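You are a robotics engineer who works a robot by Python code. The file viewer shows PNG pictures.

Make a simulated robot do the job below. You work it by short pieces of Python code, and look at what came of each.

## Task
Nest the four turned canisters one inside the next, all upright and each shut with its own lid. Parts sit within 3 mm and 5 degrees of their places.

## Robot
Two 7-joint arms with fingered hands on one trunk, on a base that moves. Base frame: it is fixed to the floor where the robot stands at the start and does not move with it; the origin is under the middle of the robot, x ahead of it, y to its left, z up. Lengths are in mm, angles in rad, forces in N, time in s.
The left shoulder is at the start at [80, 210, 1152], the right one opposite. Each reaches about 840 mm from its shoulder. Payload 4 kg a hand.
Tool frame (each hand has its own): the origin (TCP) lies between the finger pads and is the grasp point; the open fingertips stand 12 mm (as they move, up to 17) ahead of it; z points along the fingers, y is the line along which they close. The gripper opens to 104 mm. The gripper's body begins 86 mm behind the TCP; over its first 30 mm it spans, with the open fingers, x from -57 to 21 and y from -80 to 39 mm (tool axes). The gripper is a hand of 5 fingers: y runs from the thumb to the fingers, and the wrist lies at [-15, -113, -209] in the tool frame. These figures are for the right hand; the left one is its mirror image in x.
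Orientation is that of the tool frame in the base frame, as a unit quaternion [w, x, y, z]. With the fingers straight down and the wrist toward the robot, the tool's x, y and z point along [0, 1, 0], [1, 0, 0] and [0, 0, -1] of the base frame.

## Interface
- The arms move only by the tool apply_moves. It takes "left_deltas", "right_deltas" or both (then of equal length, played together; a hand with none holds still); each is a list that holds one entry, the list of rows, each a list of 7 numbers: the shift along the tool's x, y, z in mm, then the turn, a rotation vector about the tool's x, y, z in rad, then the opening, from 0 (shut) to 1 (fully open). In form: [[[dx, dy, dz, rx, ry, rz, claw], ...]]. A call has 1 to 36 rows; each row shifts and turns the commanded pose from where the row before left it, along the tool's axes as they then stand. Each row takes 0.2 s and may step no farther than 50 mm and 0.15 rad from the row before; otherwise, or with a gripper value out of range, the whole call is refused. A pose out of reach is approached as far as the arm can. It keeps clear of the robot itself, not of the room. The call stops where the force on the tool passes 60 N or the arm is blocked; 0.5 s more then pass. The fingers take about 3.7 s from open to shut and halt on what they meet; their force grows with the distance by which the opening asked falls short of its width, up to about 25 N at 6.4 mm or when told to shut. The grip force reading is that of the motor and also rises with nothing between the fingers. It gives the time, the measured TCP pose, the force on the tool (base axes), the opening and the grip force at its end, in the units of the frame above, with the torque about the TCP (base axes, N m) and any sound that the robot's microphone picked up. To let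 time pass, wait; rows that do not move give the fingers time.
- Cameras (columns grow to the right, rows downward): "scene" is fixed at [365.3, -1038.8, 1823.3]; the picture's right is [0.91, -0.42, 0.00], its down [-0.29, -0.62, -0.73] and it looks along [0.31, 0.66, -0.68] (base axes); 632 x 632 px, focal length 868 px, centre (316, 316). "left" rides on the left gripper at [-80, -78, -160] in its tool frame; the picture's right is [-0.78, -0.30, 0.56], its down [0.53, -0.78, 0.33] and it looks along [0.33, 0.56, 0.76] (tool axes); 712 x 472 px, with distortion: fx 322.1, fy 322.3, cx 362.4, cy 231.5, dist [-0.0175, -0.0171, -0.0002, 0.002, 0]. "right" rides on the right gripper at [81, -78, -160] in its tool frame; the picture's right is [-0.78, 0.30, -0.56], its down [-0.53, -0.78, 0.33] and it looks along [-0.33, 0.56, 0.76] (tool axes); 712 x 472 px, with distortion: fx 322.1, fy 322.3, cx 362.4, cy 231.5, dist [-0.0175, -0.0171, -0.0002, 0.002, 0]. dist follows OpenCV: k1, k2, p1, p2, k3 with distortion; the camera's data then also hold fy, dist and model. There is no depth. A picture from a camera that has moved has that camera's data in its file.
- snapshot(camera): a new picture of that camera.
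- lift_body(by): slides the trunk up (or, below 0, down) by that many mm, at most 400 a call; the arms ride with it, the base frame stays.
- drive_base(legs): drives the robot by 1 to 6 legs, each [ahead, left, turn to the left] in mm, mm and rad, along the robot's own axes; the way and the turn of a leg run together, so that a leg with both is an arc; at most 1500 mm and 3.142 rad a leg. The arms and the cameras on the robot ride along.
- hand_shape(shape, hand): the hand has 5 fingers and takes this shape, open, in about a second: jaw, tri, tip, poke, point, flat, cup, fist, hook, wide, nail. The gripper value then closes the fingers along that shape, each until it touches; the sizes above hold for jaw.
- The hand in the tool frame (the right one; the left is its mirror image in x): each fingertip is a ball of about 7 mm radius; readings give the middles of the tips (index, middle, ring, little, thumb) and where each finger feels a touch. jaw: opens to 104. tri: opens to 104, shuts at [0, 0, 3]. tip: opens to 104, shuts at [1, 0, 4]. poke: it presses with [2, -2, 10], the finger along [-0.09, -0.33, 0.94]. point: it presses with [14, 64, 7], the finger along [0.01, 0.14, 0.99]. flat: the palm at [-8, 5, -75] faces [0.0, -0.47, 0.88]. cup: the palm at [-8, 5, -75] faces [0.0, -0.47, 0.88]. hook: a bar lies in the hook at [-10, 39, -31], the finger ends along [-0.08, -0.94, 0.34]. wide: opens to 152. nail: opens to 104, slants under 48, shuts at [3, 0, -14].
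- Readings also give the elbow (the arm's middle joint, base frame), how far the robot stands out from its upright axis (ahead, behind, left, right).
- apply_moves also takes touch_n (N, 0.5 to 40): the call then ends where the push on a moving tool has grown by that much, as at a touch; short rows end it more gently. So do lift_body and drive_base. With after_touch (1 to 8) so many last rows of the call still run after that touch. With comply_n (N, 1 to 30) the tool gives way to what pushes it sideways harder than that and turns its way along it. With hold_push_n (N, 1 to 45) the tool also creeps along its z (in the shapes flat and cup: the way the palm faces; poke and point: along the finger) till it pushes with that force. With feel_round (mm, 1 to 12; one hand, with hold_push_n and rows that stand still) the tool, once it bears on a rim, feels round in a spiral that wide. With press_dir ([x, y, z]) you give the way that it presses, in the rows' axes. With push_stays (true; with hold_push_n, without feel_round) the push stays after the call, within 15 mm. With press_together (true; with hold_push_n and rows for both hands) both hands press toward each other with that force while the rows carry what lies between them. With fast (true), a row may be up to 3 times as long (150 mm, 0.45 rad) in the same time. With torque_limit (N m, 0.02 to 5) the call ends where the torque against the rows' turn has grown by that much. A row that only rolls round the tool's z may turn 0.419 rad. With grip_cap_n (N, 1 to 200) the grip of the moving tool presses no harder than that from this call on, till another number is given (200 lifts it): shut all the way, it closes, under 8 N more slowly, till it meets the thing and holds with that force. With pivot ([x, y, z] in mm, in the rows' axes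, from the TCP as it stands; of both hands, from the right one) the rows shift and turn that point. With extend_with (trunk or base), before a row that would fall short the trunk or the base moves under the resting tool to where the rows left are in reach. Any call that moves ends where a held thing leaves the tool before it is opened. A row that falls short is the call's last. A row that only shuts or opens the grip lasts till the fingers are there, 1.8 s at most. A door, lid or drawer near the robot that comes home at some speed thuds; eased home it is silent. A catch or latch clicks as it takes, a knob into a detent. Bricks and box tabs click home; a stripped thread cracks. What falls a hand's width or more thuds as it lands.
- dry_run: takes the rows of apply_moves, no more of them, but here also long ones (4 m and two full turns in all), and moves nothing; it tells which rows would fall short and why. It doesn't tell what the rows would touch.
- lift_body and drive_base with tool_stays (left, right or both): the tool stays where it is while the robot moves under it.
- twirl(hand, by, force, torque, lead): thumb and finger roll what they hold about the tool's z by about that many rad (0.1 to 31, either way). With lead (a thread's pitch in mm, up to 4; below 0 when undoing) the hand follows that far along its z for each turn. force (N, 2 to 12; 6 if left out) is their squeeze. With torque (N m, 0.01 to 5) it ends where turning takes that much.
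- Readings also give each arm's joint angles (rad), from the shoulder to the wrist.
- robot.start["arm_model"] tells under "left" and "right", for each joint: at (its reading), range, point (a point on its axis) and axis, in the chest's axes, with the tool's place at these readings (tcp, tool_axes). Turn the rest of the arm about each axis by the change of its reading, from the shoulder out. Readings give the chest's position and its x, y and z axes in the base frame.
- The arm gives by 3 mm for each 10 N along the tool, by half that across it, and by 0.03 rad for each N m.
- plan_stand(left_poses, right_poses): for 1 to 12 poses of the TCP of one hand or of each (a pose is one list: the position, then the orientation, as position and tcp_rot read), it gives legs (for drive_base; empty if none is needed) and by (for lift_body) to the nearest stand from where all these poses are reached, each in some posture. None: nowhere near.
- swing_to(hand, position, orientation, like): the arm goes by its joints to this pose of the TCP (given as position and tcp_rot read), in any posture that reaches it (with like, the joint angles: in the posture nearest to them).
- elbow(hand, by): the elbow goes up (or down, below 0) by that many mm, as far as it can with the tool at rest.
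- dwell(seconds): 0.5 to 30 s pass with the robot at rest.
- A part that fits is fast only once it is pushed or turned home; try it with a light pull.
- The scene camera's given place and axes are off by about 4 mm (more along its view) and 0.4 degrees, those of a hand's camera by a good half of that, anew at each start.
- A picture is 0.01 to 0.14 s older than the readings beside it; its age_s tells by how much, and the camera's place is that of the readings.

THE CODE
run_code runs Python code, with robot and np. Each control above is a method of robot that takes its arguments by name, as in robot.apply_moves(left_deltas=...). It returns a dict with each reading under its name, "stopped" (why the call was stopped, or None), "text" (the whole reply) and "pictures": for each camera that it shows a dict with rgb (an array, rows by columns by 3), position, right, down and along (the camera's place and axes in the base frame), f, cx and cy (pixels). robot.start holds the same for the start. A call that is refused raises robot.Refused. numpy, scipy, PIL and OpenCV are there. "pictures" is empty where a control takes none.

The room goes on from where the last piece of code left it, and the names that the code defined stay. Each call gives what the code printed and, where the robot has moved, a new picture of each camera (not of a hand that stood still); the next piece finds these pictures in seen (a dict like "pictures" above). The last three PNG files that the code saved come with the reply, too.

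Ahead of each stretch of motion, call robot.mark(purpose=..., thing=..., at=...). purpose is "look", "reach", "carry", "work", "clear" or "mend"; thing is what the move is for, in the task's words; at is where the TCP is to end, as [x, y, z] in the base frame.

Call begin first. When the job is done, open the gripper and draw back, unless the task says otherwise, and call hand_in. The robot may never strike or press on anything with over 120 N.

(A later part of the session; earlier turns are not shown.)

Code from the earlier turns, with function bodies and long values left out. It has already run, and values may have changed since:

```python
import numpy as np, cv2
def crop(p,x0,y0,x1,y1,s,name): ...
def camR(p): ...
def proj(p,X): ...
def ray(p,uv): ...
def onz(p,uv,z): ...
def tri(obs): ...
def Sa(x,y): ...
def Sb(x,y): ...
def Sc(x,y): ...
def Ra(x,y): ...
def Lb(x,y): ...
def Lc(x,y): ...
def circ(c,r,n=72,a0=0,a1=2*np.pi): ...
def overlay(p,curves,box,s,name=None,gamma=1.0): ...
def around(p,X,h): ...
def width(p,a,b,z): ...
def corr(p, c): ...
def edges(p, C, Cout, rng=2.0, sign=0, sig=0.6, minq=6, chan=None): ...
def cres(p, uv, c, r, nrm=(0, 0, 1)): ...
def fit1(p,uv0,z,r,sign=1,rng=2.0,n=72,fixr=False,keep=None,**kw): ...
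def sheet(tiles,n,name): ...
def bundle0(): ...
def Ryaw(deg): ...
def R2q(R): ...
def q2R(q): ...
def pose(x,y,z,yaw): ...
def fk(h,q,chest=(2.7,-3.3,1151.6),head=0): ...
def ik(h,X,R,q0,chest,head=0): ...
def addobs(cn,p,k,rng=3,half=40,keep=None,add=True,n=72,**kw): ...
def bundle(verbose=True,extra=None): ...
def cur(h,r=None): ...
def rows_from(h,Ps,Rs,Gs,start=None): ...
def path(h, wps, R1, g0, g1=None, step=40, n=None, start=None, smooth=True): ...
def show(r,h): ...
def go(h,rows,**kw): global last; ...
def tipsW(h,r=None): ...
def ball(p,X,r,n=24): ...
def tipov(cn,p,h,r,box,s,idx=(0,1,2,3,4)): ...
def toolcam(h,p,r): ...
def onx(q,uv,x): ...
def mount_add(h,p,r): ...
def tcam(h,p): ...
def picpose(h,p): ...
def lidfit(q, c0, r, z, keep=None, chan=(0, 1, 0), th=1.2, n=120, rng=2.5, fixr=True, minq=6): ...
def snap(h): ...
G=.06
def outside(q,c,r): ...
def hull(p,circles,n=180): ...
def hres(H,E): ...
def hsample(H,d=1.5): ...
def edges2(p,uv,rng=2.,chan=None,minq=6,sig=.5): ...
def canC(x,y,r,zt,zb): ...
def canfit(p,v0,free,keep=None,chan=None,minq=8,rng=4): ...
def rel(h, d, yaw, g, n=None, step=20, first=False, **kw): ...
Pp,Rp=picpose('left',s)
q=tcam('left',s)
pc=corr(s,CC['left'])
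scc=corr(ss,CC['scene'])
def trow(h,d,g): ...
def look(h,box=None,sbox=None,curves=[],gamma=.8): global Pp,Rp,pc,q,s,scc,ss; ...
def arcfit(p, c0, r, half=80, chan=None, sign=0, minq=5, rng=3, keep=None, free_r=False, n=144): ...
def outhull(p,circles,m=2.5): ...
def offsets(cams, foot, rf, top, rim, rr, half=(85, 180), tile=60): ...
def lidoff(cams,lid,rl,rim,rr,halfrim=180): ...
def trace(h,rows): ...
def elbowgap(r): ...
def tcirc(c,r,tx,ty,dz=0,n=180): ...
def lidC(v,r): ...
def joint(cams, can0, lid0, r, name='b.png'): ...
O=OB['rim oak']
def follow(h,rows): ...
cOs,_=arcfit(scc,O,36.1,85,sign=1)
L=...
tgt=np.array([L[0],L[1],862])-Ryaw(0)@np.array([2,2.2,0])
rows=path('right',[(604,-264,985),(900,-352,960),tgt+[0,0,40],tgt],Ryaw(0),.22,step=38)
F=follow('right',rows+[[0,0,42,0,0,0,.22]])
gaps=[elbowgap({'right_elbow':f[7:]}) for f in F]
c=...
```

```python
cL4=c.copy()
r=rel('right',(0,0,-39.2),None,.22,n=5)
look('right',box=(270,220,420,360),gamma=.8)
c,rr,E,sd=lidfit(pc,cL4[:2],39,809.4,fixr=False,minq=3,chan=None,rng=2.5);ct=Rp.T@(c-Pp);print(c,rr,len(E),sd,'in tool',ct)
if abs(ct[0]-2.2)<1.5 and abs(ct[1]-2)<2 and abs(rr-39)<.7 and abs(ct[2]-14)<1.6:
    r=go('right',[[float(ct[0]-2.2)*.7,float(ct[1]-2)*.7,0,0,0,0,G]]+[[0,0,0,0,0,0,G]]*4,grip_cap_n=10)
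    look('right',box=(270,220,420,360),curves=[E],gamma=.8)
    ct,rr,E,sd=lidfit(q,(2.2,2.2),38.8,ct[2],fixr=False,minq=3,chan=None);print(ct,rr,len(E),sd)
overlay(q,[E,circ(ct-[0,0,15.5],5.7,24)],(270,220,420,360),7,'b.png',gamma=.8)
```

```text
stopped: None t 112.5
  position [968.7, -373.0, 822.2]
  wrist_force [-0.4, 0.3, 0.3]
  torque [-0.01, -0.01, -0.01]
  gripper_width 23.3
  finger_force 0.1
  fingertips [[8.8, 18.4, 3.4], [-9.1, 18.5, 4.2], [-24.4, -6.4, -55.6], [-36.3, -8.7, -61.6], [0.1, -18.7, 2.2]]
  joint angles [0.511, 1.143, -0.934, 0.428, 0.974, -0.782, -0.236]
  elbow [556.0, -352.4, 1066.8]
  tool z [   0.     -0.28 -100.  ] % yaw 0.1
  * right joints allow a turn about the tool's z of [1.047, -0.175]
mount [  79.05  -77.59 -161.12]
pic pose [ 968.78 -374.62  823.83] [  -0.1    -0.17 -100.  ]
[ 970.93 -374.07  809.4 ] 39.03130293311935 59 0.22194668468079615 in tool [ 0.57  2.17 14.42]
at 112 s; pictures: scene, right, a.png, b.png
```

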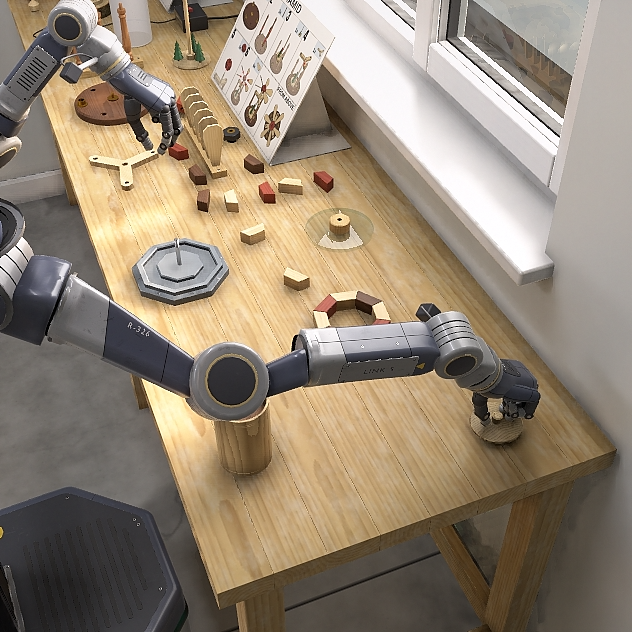

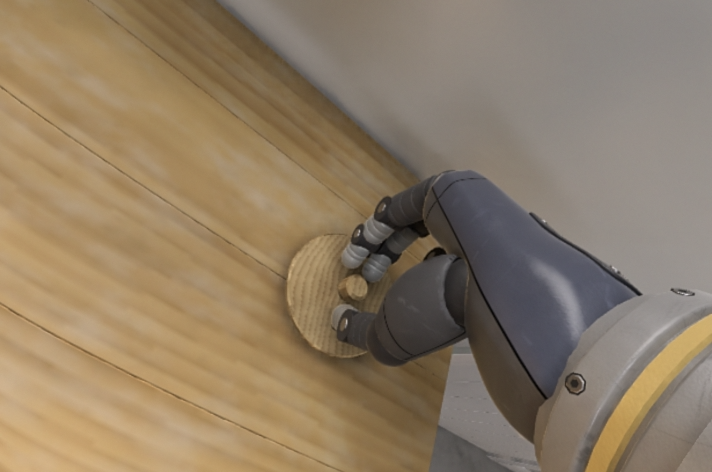

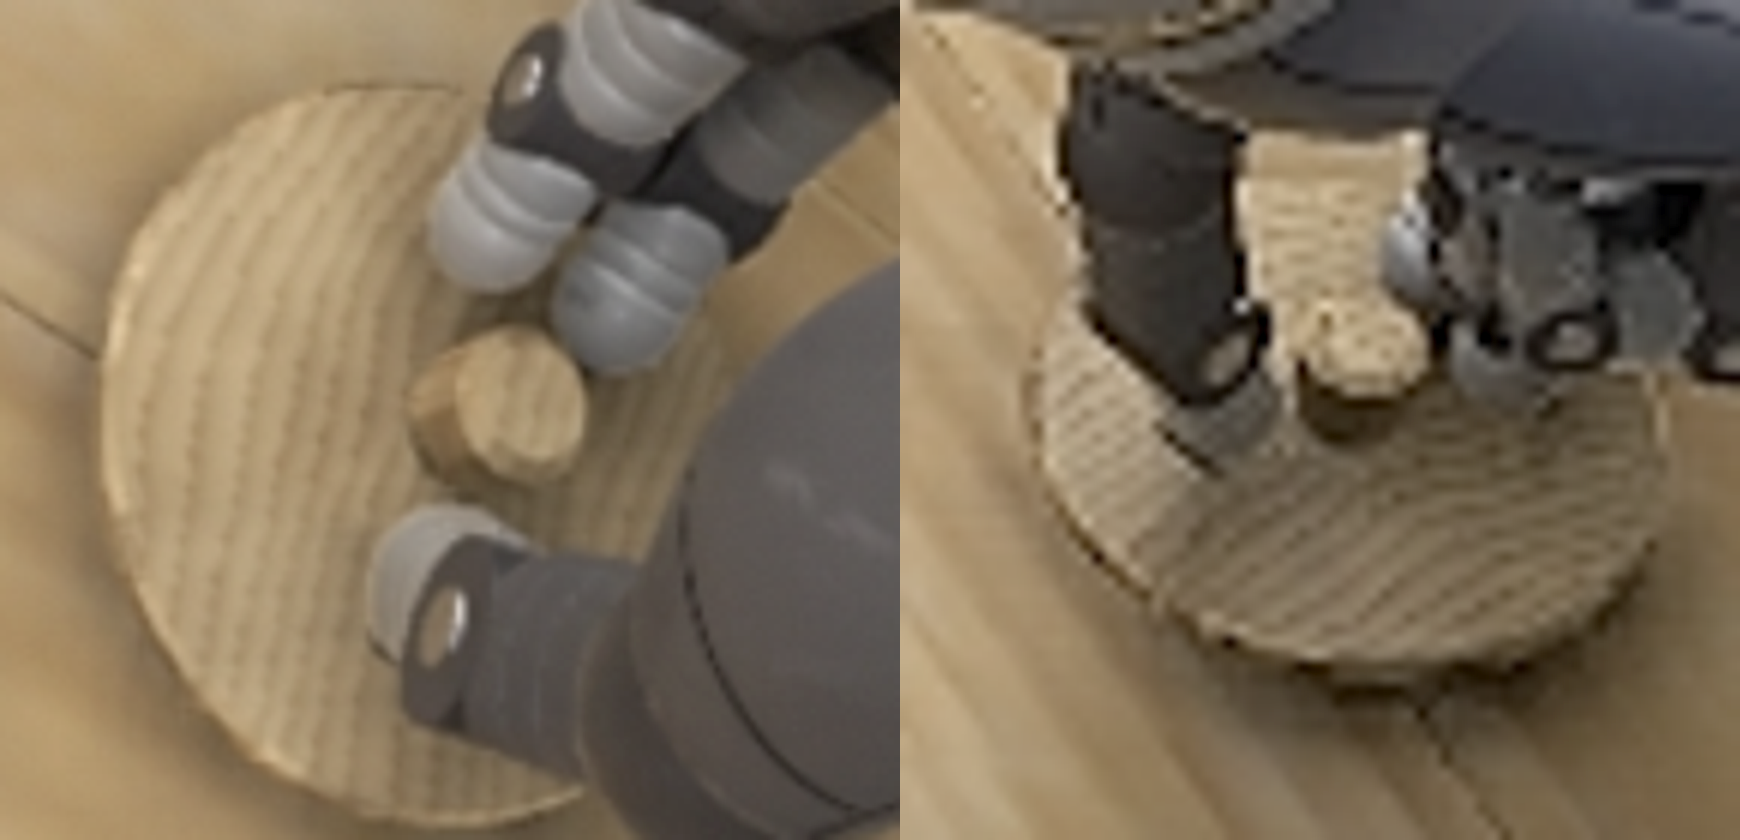

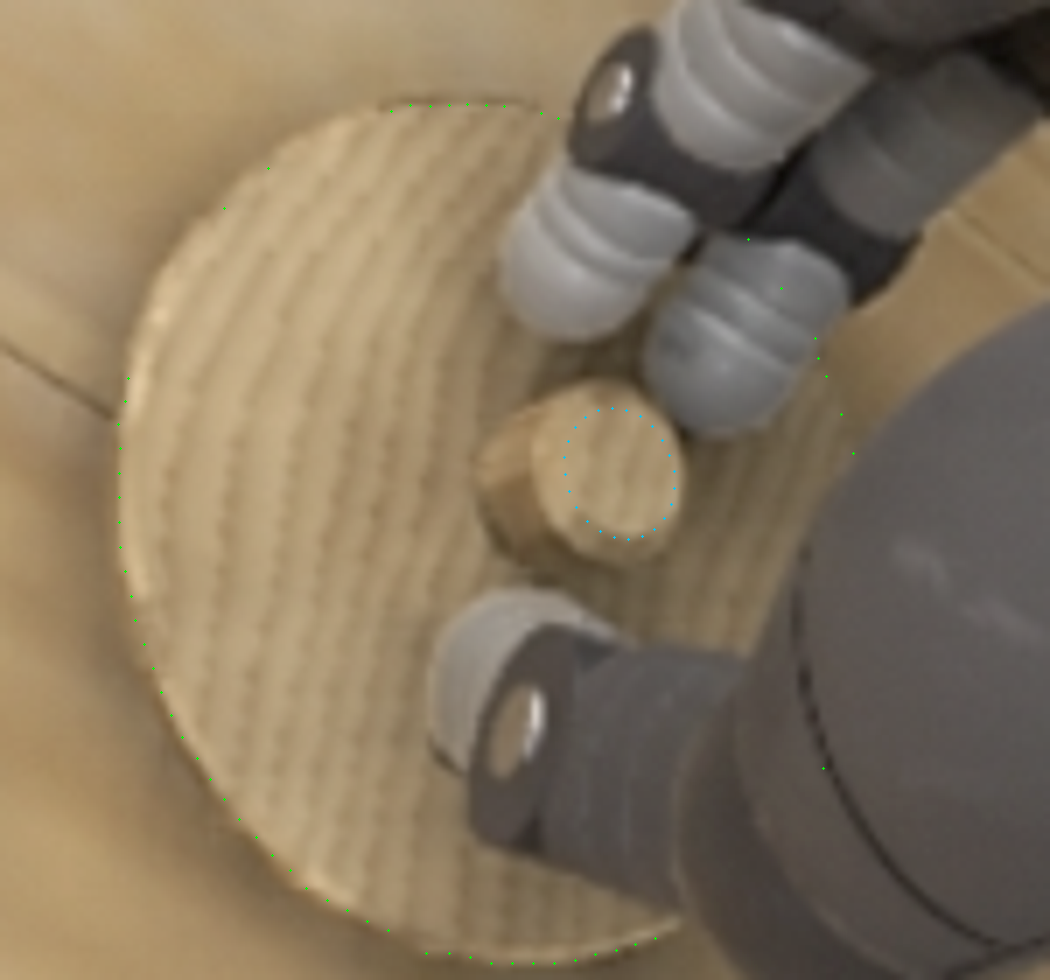

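```python
r=go('right',[[-.6,0,0,0,0,0,G]]+[[0,0,0,0,0,0,G]]*4,grip_cap_n=10)
look('right',box=(270,220,420,360),curves=[E],gamma=.8)
ct,rr,E,sd=lidfit(q,(1.5,2.2),38.8,14.2,fixr=False,minq=3,chan=None);print(ct,rr,len(E),sd)
overlay(q,[E,circ(ct-[0,0,15.5],5.7,24)],(270,220,420,360),7,'b.png',gamma=.8)
```

```text
stopped: None t 114.4
  position [969.0, -375.2, 822.4]
  wrist_force [0.1, -0.3, 0.7]
  torque [0.03, 0.01, 0.03]
  gripper_width 11.4
  finger_force 9.4
  fingertips [[8.3, 10.8, 3.5], [-8.7, 11.5, 3.9], [-24.9, -6.3, -63.5], [-36.1, -7.2, -68.8], [0.5, -12.6, 2.1]]
  joint angles [0.511, 1.143, -0.932, 0.424, 0.976, -0.78, -0.237]
  elbow [555.2, -353.9, 1066.8]
  tool z [   0.14   -0.42 -100.  ] % yaw 0.1
  * left_mean force [-0.05, 0.08, 0.12]
  * right_mean force [0.16, -0.08, 0.25]
  * right_touch [[6.7, 8.2, 2.6], [-6.5, 7.0, 3.7], None, None, [0.4, -5.9, 1.3]]
  * right joints allow a turn about the tool's z of [1.047, -0.175]
mount [  80.73  -77.16 -159.95]
pic pose [ 969.44 -375.14  822.81] [   0.02   -0.3  -100.  ]
[ 1.24  3.43 14.2 ] 39.760724843522404 70 0.2288929390033953
at 114 s; pictures: scene, right, a.png, b.png
```

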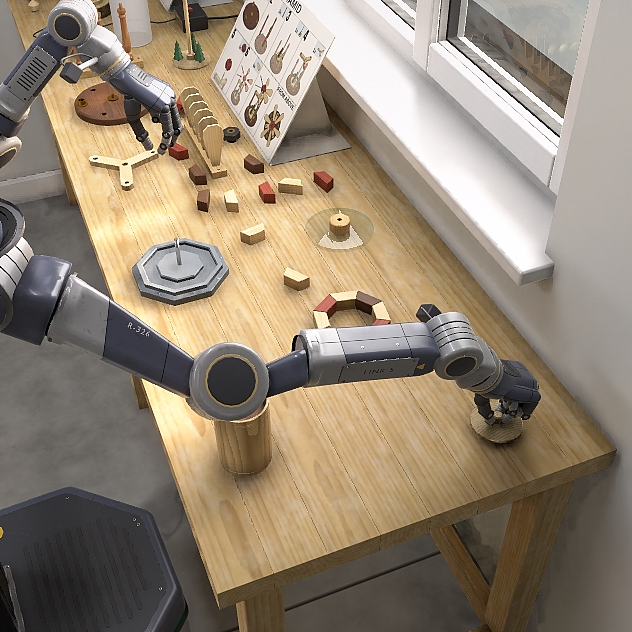

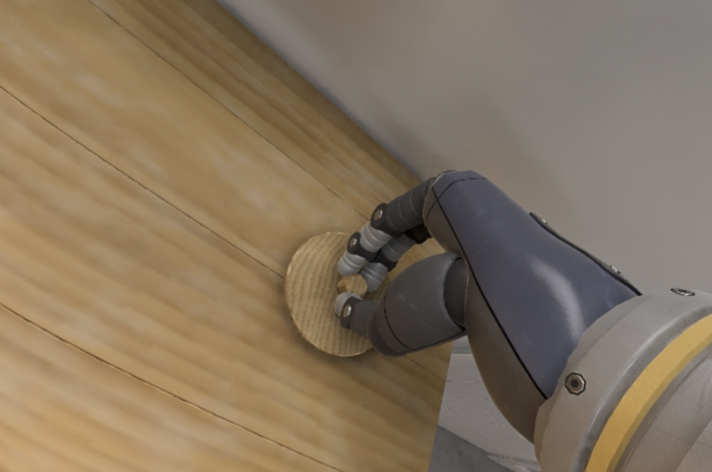

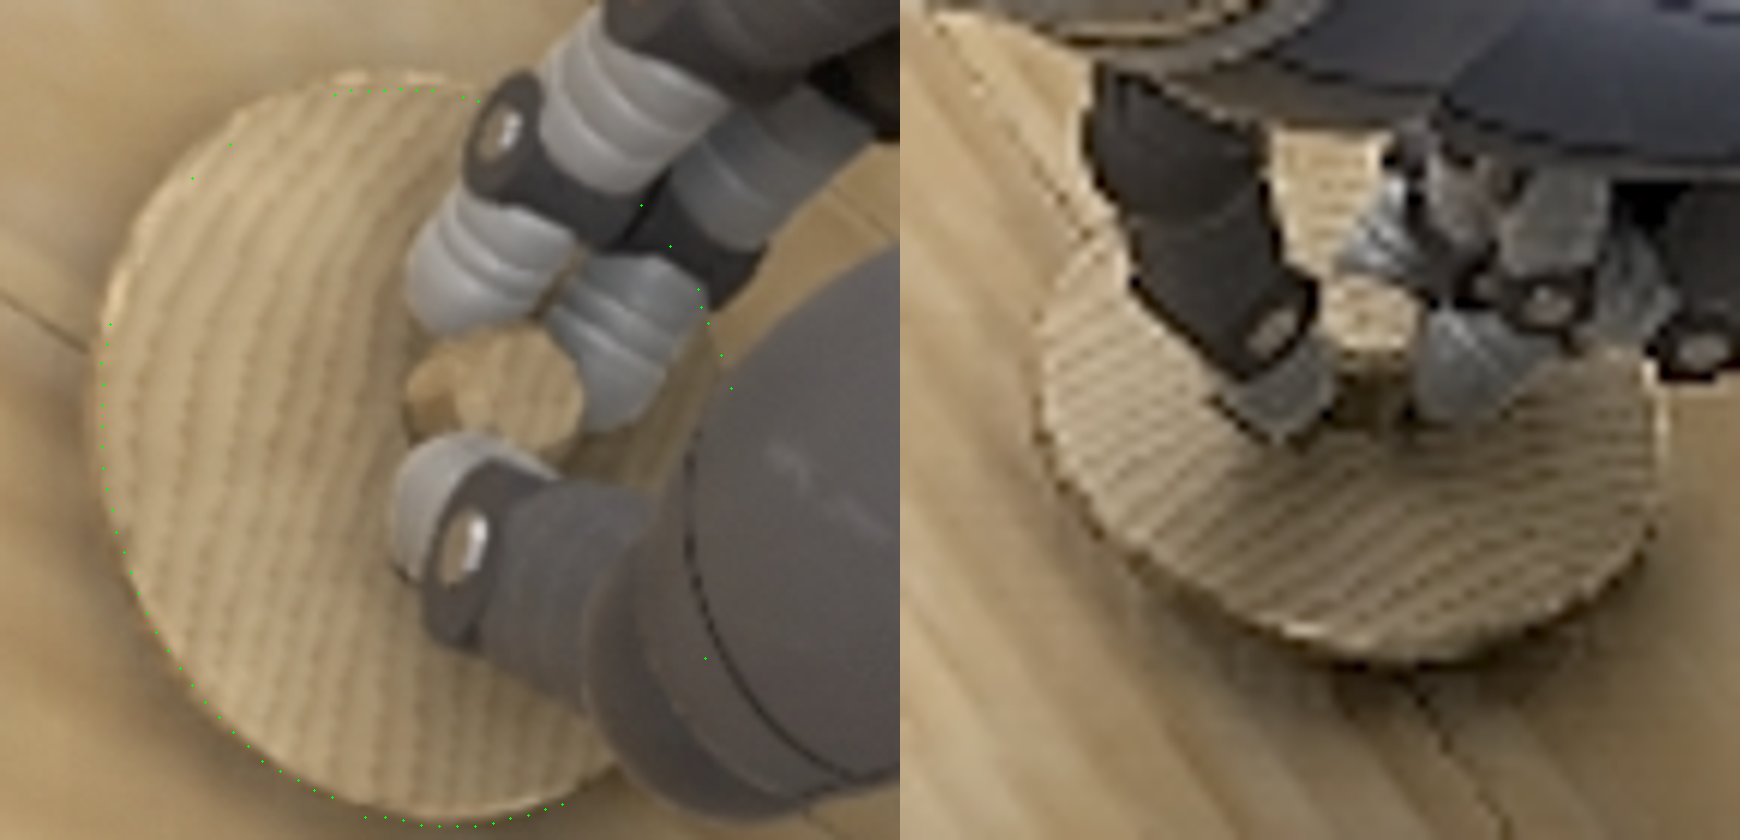

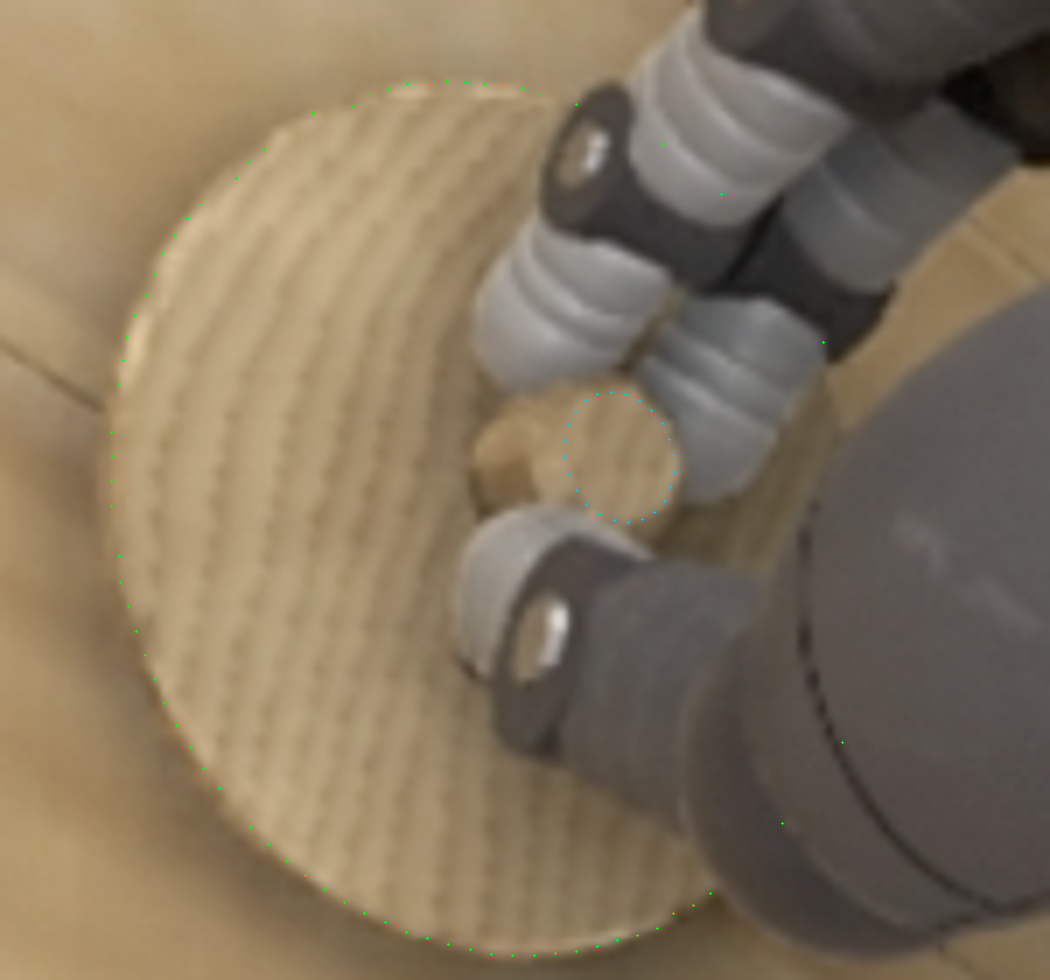

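```python
EO=E
tgt=np.array([604.1,-265.4,953])
robot.mark(purpose="carry",thing="lid of the largest canister",at=[604.1,-265.4,939])
rows=path('right',[(965,-374,930),(800,-322,992),(608,-266.5,992),tgt],Ryaw(30),G,step=36)
tr=trace('right',rows);print(tr.round()[-7:]);assert (tr[np.linalg.norm(tr[:,:2]-O[:2],axis=1)<130,2]>952).all()
d=robot.dry_run(right_deltas=[rows]);print(len(rows),d['text'])
if 'every row is in reach' in d['text']: r=go('right',rows)
look('right',box=(225,210,405,378),curves=[EO],gamma=.9,sbox=(198,355,282,439))
```

```text
[[ 754. -309.  990.]
 [ 719. -299.  992.]
 [ 685. -289.  992.]
 [ 650. -279.  990.]
 [ 617. -269.  983.]
 [ 605. -266.  965.]
 [ 604. -265.  953.]]
16 every row is in reach
right fingertips at the last pose, as now bent (base frame): [[609.0, -251.0, 951.0], [618.0, -265.0, 951.0], [612.0, -289.0, 1019.0], [616.0, -299.0, 1023.0], [593.0, -269.0, 953.0]]
stopped: None t 118.0
  position [602.3, -263.7, 954.3]
  wrist_force [-0.6, 0.3, -0.5]
  torque [-0.02, 0.02, 0.01]
  gripper_width 11.5
  finger_force 10.1
  fingertips [[9.1, 10.1, 2.8], [-8.8, 9.8, 4.5], [-25.1, -4.6, -66.4], [-36.7, -5.6, -70.6], [-0.8, -12.1, 1.8]]
  joint angles [1.649, 0.641, -1.236, 2.25, 1.068, -1.67, -0.276]
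  elbow [298.0, -381.8, 954.5]
  tool z [   0.2     0.35 -100.  ] % yaw 29.8
  * right_touch [[5.7, 7.7, 3.6], [-5.9, 6.2, 2.6], None, None, [0.8, -7.6, 1.8]]
  * right joints allow a turn about the tool's z of [1.047, -3.491]
mount [  78.94  -77.   -161.11]
pic pose [ 603.43 -265.    955.7 ] [  -0.1     0.25 -100.  ]
at 118 s; pictures: scene, right, a.png
```

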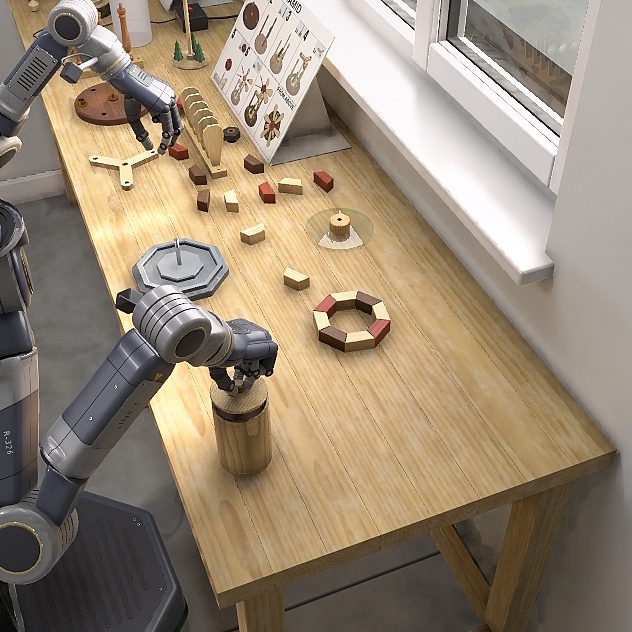

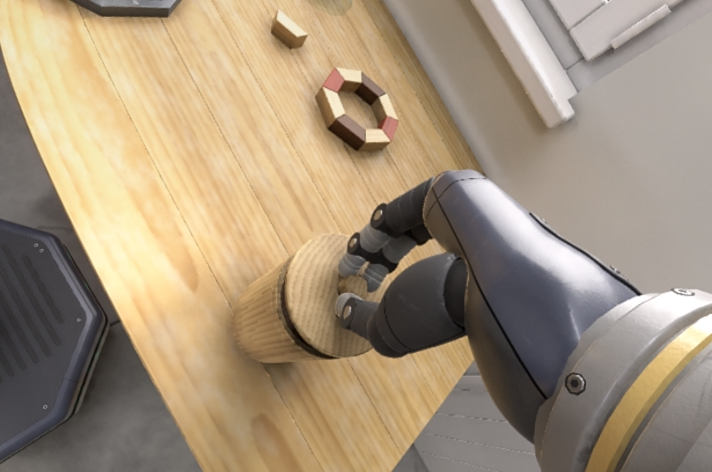

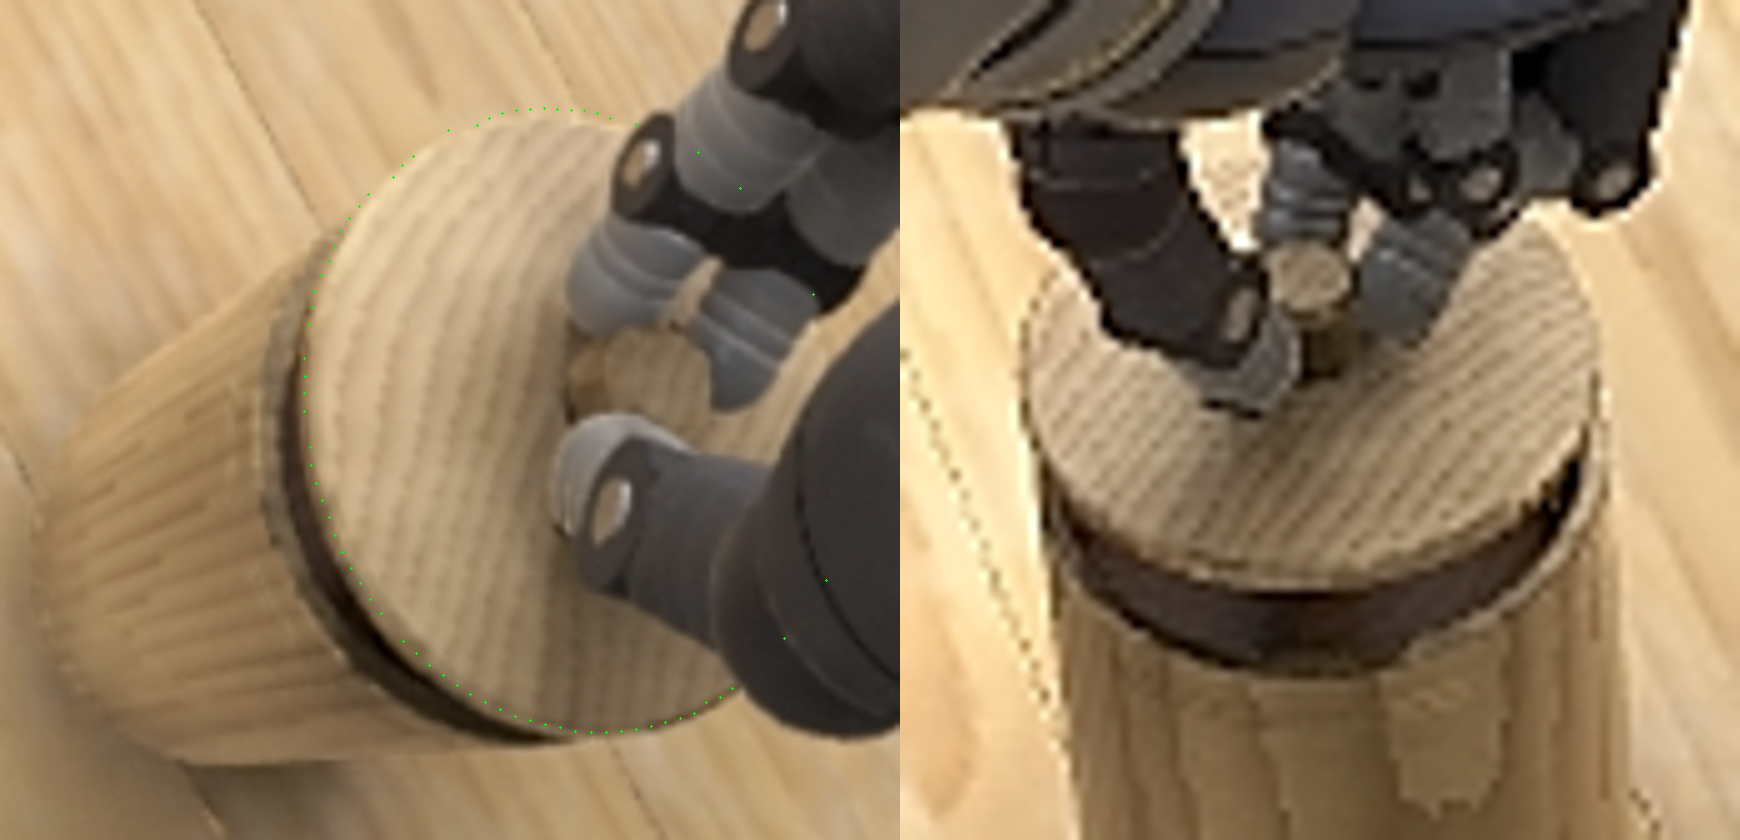

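```python
T=[];Lw=Pp+Rp@np.array([1.7,2.6,14.6]);print(Lw)
for p,f0,r0 in ((pc,Lw-[0,0,1.2],np.array([605.8,-262.8,920.26])),(scc,Lw+[2.2,-1.8,-1.2],cOs)):
    c1,E1=arcfit(p,f0,39.5,80,sign=-1,rng=2);c2,E2=arcfit(p,r0,36.1,75,sign=1,rng=1.5);print('need',(c2-c1)[:2],'slope',(c1-p['position'])[:2]/(c1-p['position'])[2])
    T.append(overlay(p,[E1,E2,circ(c1,39.5,48),circ(c1+[0,0,16.7],5.7,24),hsample(hull(p,canC(c2[0],c2[1],39.7,920.26,801.5)),4)],around(p,c2,70),7))
sheet(T,2,'b.png')
v=joint([('right',pc,1,None,3),('scene',scc,.8,None,6)],[606.8,-263.3,39.7,920.26,801.5],Lw+[1,-.8,0],39.5,name='c.png')
```

```text
[ 604.82 -262.2   941.11]
  arc [ 604.72 -262.8   939.91] 39.5 49 0.25
  arc [ 605.86 -263.36  920.26] 36.1 34 0.28
need [ 1.13 -0.55] slope [-0.62  0.16]
  arc [ 606.5  -264.88  939.91] 39.5 45 0.3
  arc [ 607.59 -263.97  920.26] 36.1 32 0.21
need [1.09 0.91] slope [-0.27 -0.88]
can [ 606.49 -264.22   39.7   920.26  801.5 ] 82 0.27
can [ 607.9  -264.1    39.7   920.26  801.5 ] 92 0.25
lid [ 605.72 -262.21  939.41] tilt deg [-0.01 -0.44] need [ 1.08 -1.09]
at 118 s; pictures: b.png, c.png
```

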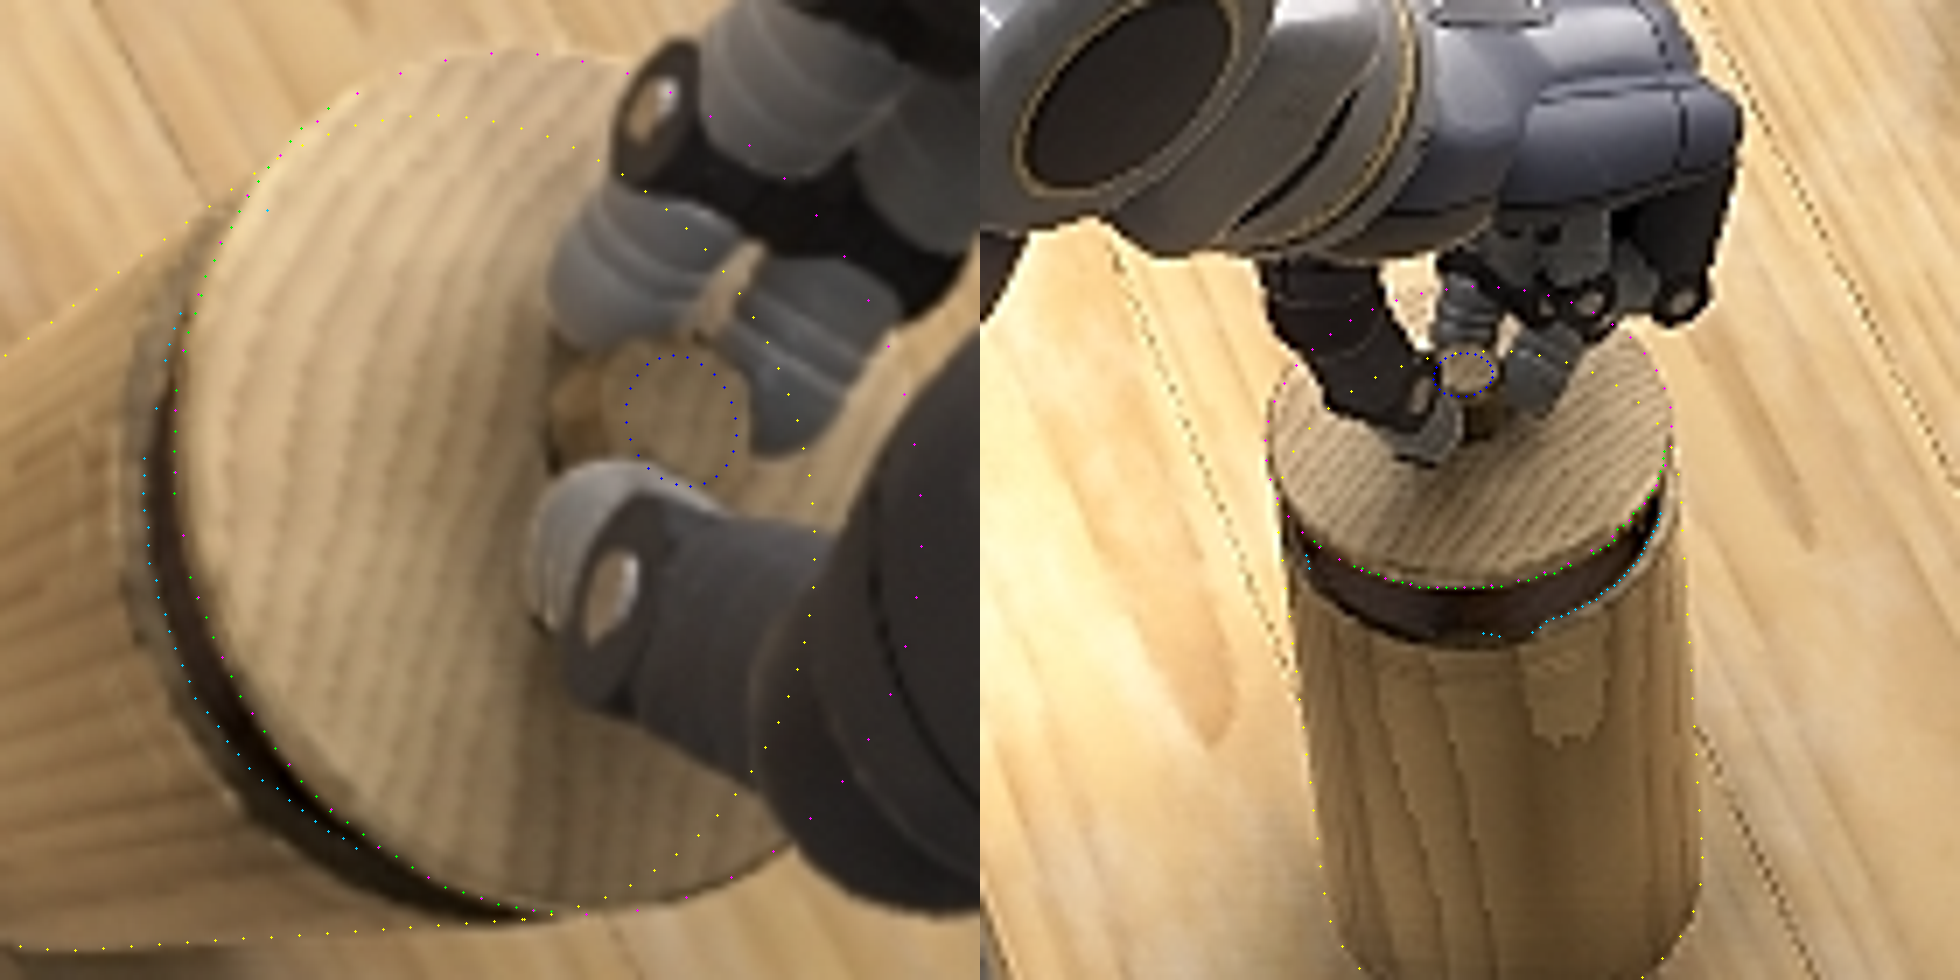

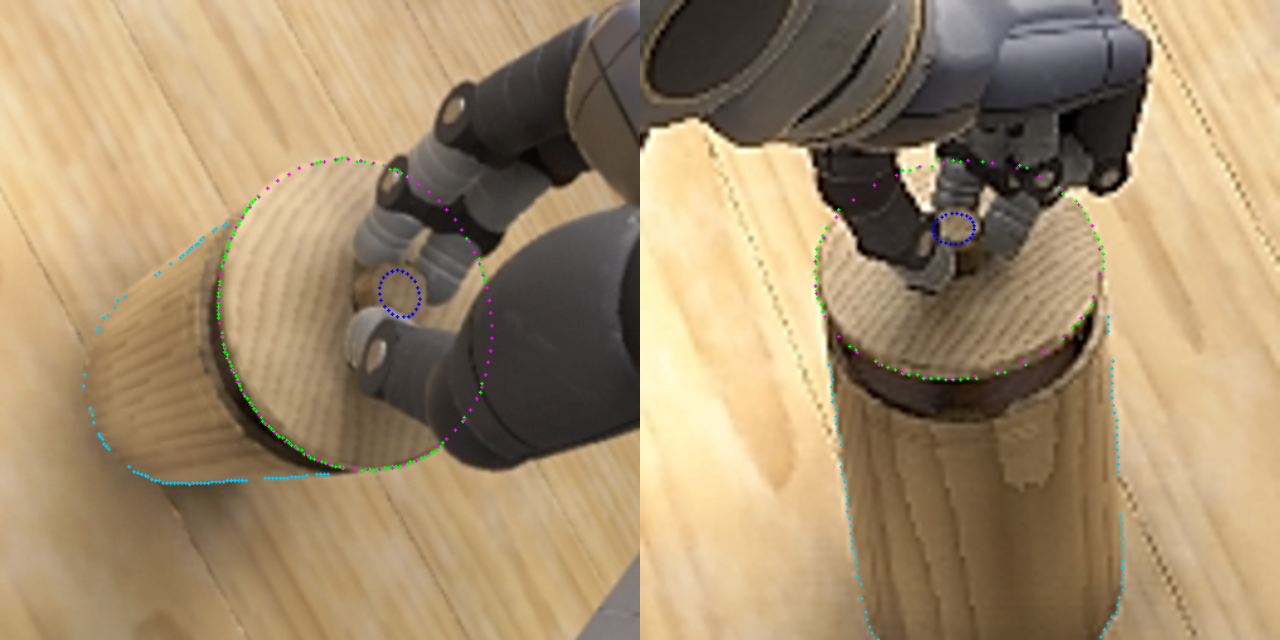

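```python
r=go('right',[trow('right',(.7,-.7,-3),G),[0,0,3,0,0,0,G],[0,0,2,0,0,0,G]]+[[0,0,1.2,0,0,0,G]]*15,touch_n=3)
look('right',box=(225,210,405,378),curves=[EO],gamma=.9,sbox=(198,355,282,439))
```

```text
stopped: stopped in row 13 (right hand): the force on the tool changed by as much as was asked; the commanded pose now lies on the row's line, as far along as the tool got t 121.1
  position [604.4, -264.3, 938.9]
  wrist_force [-0.6, 0.1, 1.0]
  torque [0.02, 0.0, 0.02]
  gripper_width 12.8
  finger_force 10.7
  fingertips [[8.5, 10.2, 3.3], [-8.9, 10.5, 3.5], [-25.1, -4.6, -66.4], [-36.7, -5.6, -70.6], [-1.0, -11.6, 1.9]]
  joint angles [1.702, 0.583, -1.299, 2.232, 1.016, -1.649, -0.337]
  elbow [290.0, -364.5, 947.9]
  tool z [  -0.07    0.27 -100.  ] % yaw 29.8
  * right_touch [[5.2, 6.7, 3.0], [-5.6, 6.3, 3.1], None, None, [-1.1, -6.5, 1.3]]
  * right joints allow a turn about the tool's z of [1.222, -3.491]
  * stopped in row 13 (right hand) the force on the tool changed by as much as was asked; the commanded pose now lies on the row's line, as far along as the tool got
mount [  80.57  -77.27 -158.44]
pic pose [ 604.81 -264.34  937.9 ] [  -0.11    0.32 -100.  ]
at 121 s; pictures: scene, right, a.png
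```

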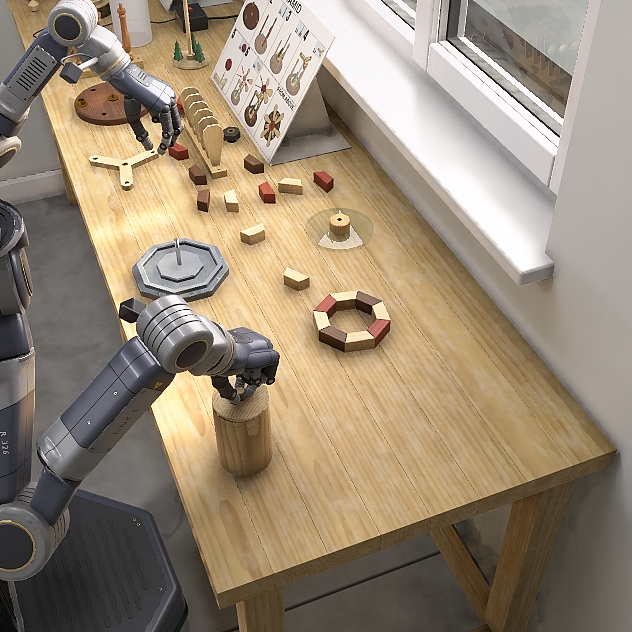

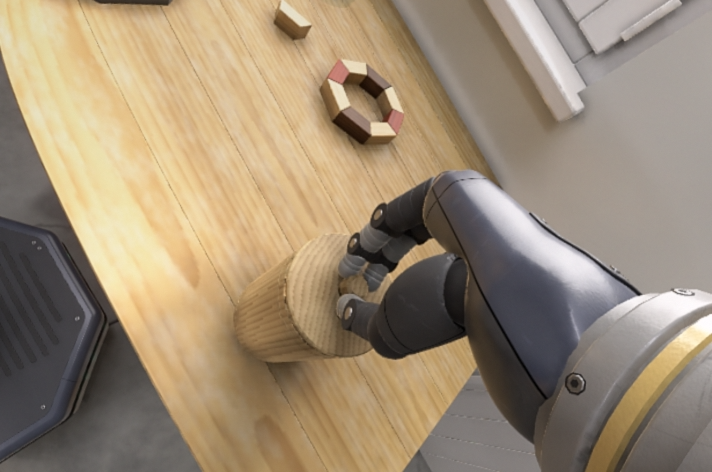

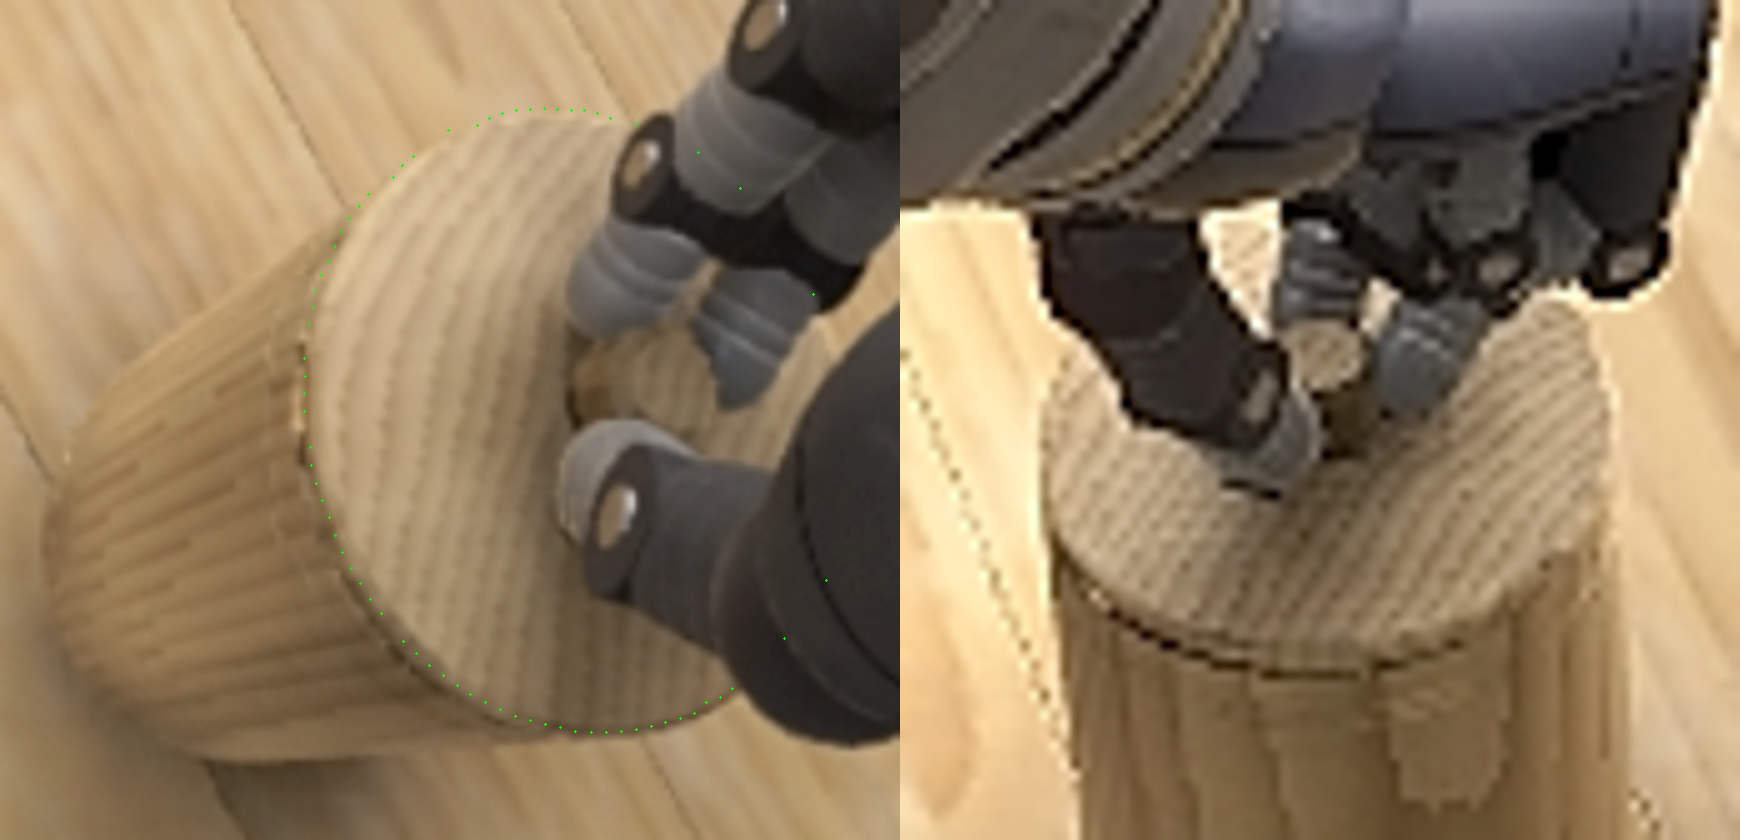

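```python
robot.mark(purpose="work",thing="lid of the largest canister",at=[604.5,-264.3,933])
r=go('right',[[0,0,1.0,0,0,0,G]]*15,touch_n=15)
look('right',box=(225,210,405,378),curves=[],gamma=.9,sbox=(180,365,300,485))
import shutil;shutil.copy('a.png','b.png')
if r.get('heard')=='snap':
    robot.mark(purpose="work",thing="largest canister, light pull on its lid",at=[604.5,-264.3,940])
    r=go('right',[[0,0,-2,0,0,0,G],[0,0,-2,0,0,0,G],[0,0,-1.5,0,0,0,G]]+[[0,0,0,0,0,0,G]]*3)
    look('right',box=(225,210,405,378),curves=[],gamma=.9,sbox=(180,365,300,485))
```

```text
stopped: stopped in row 9 (right hand): the force on the tool changed by as much as was asked; the commanded pose now lies on the row's line, as far along as the tool got t 123.5
  position [603.6, -265.6, 937.5]
  wrist_force [-1.4, -0.8, 3.4]
  torque [-0.01, 0.01, 0.01]
  gripper_width 11.5
  finger_force 9.5
  fingertips [[8.0, 11.2, 2.5], [-9.4, 10.9, 3.1], [-25.1, -4.6, -66.4], [-36.7, -5.6, -70.6], [0.0, -11.8, 1.1]]
  joint angles [1.709, 0.574, -1.306, 2.232, 1.007, -1.649, -0.346]
  elbow [287.3, -361.2, 946.7]
  tool z [   0.1     0.17 -100.  ] % yaw 29.8
  * right_touch [[4.6, 7.1, 2.6], [-5.5, 7.4, 2.8], None, None, [-1.0, -6.9, 1.9]]
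  * right joints allow a turn about the tool's z of [1.222, -3.491]
  * heard snap
  * stopped in row 9 (right hand) the force on the tool changed by as much as was asked; the commanded pose now lies on the row's line, as far along as the tool got
mount [  81.3   -77.45 -160.95]
pic pose [ 603.66 -264.89  939.03] [   0.12    0.21 -100.  ]
stopped: None t 124.7
  position [604.3, -264.6, 941.7]
  wrist_force [0.0, -0.6, -1.3]
  torque [0.0, 0.02, 0.0]
  gripper_width 10.6
  finger_force 10.7
  fingertips [[8.9, 11.8, 2.8], [-8.9, 11.2, 3.6], [-25.1, -4.6, -66.4], [-36.7, -5.6, -70.6], [0.0, -11.8, 1.1]]
  joint angles [1.688, 0.59, -1.283, 2.236, 1.021, -1.656, -0.328]
  elbow [292.9, -367.2, 949.6]
  tool z [  -0.07    0.27 -100.  ] % yaw 29.8
  * left_mean force [-0.22, 0.38, -0.19]
  * right_mean force [0.07, -0.04, -2.59]
  * right_touch [[4.6, 8.0, 2.7], [-5.8, 7.8, 2.6], None, None, [-1.0, -5.4, 3.1]]
  * right joints allow a turn about the tool's z of [1.047, -3.491]
mount [  80.31  -77.42 -159.04]
pic pose [ 604.68 -264.7   941.2 ] [  -0.18    0.28 -100.  ]
at 125 s; pictures: scene, b.png, a.png
```

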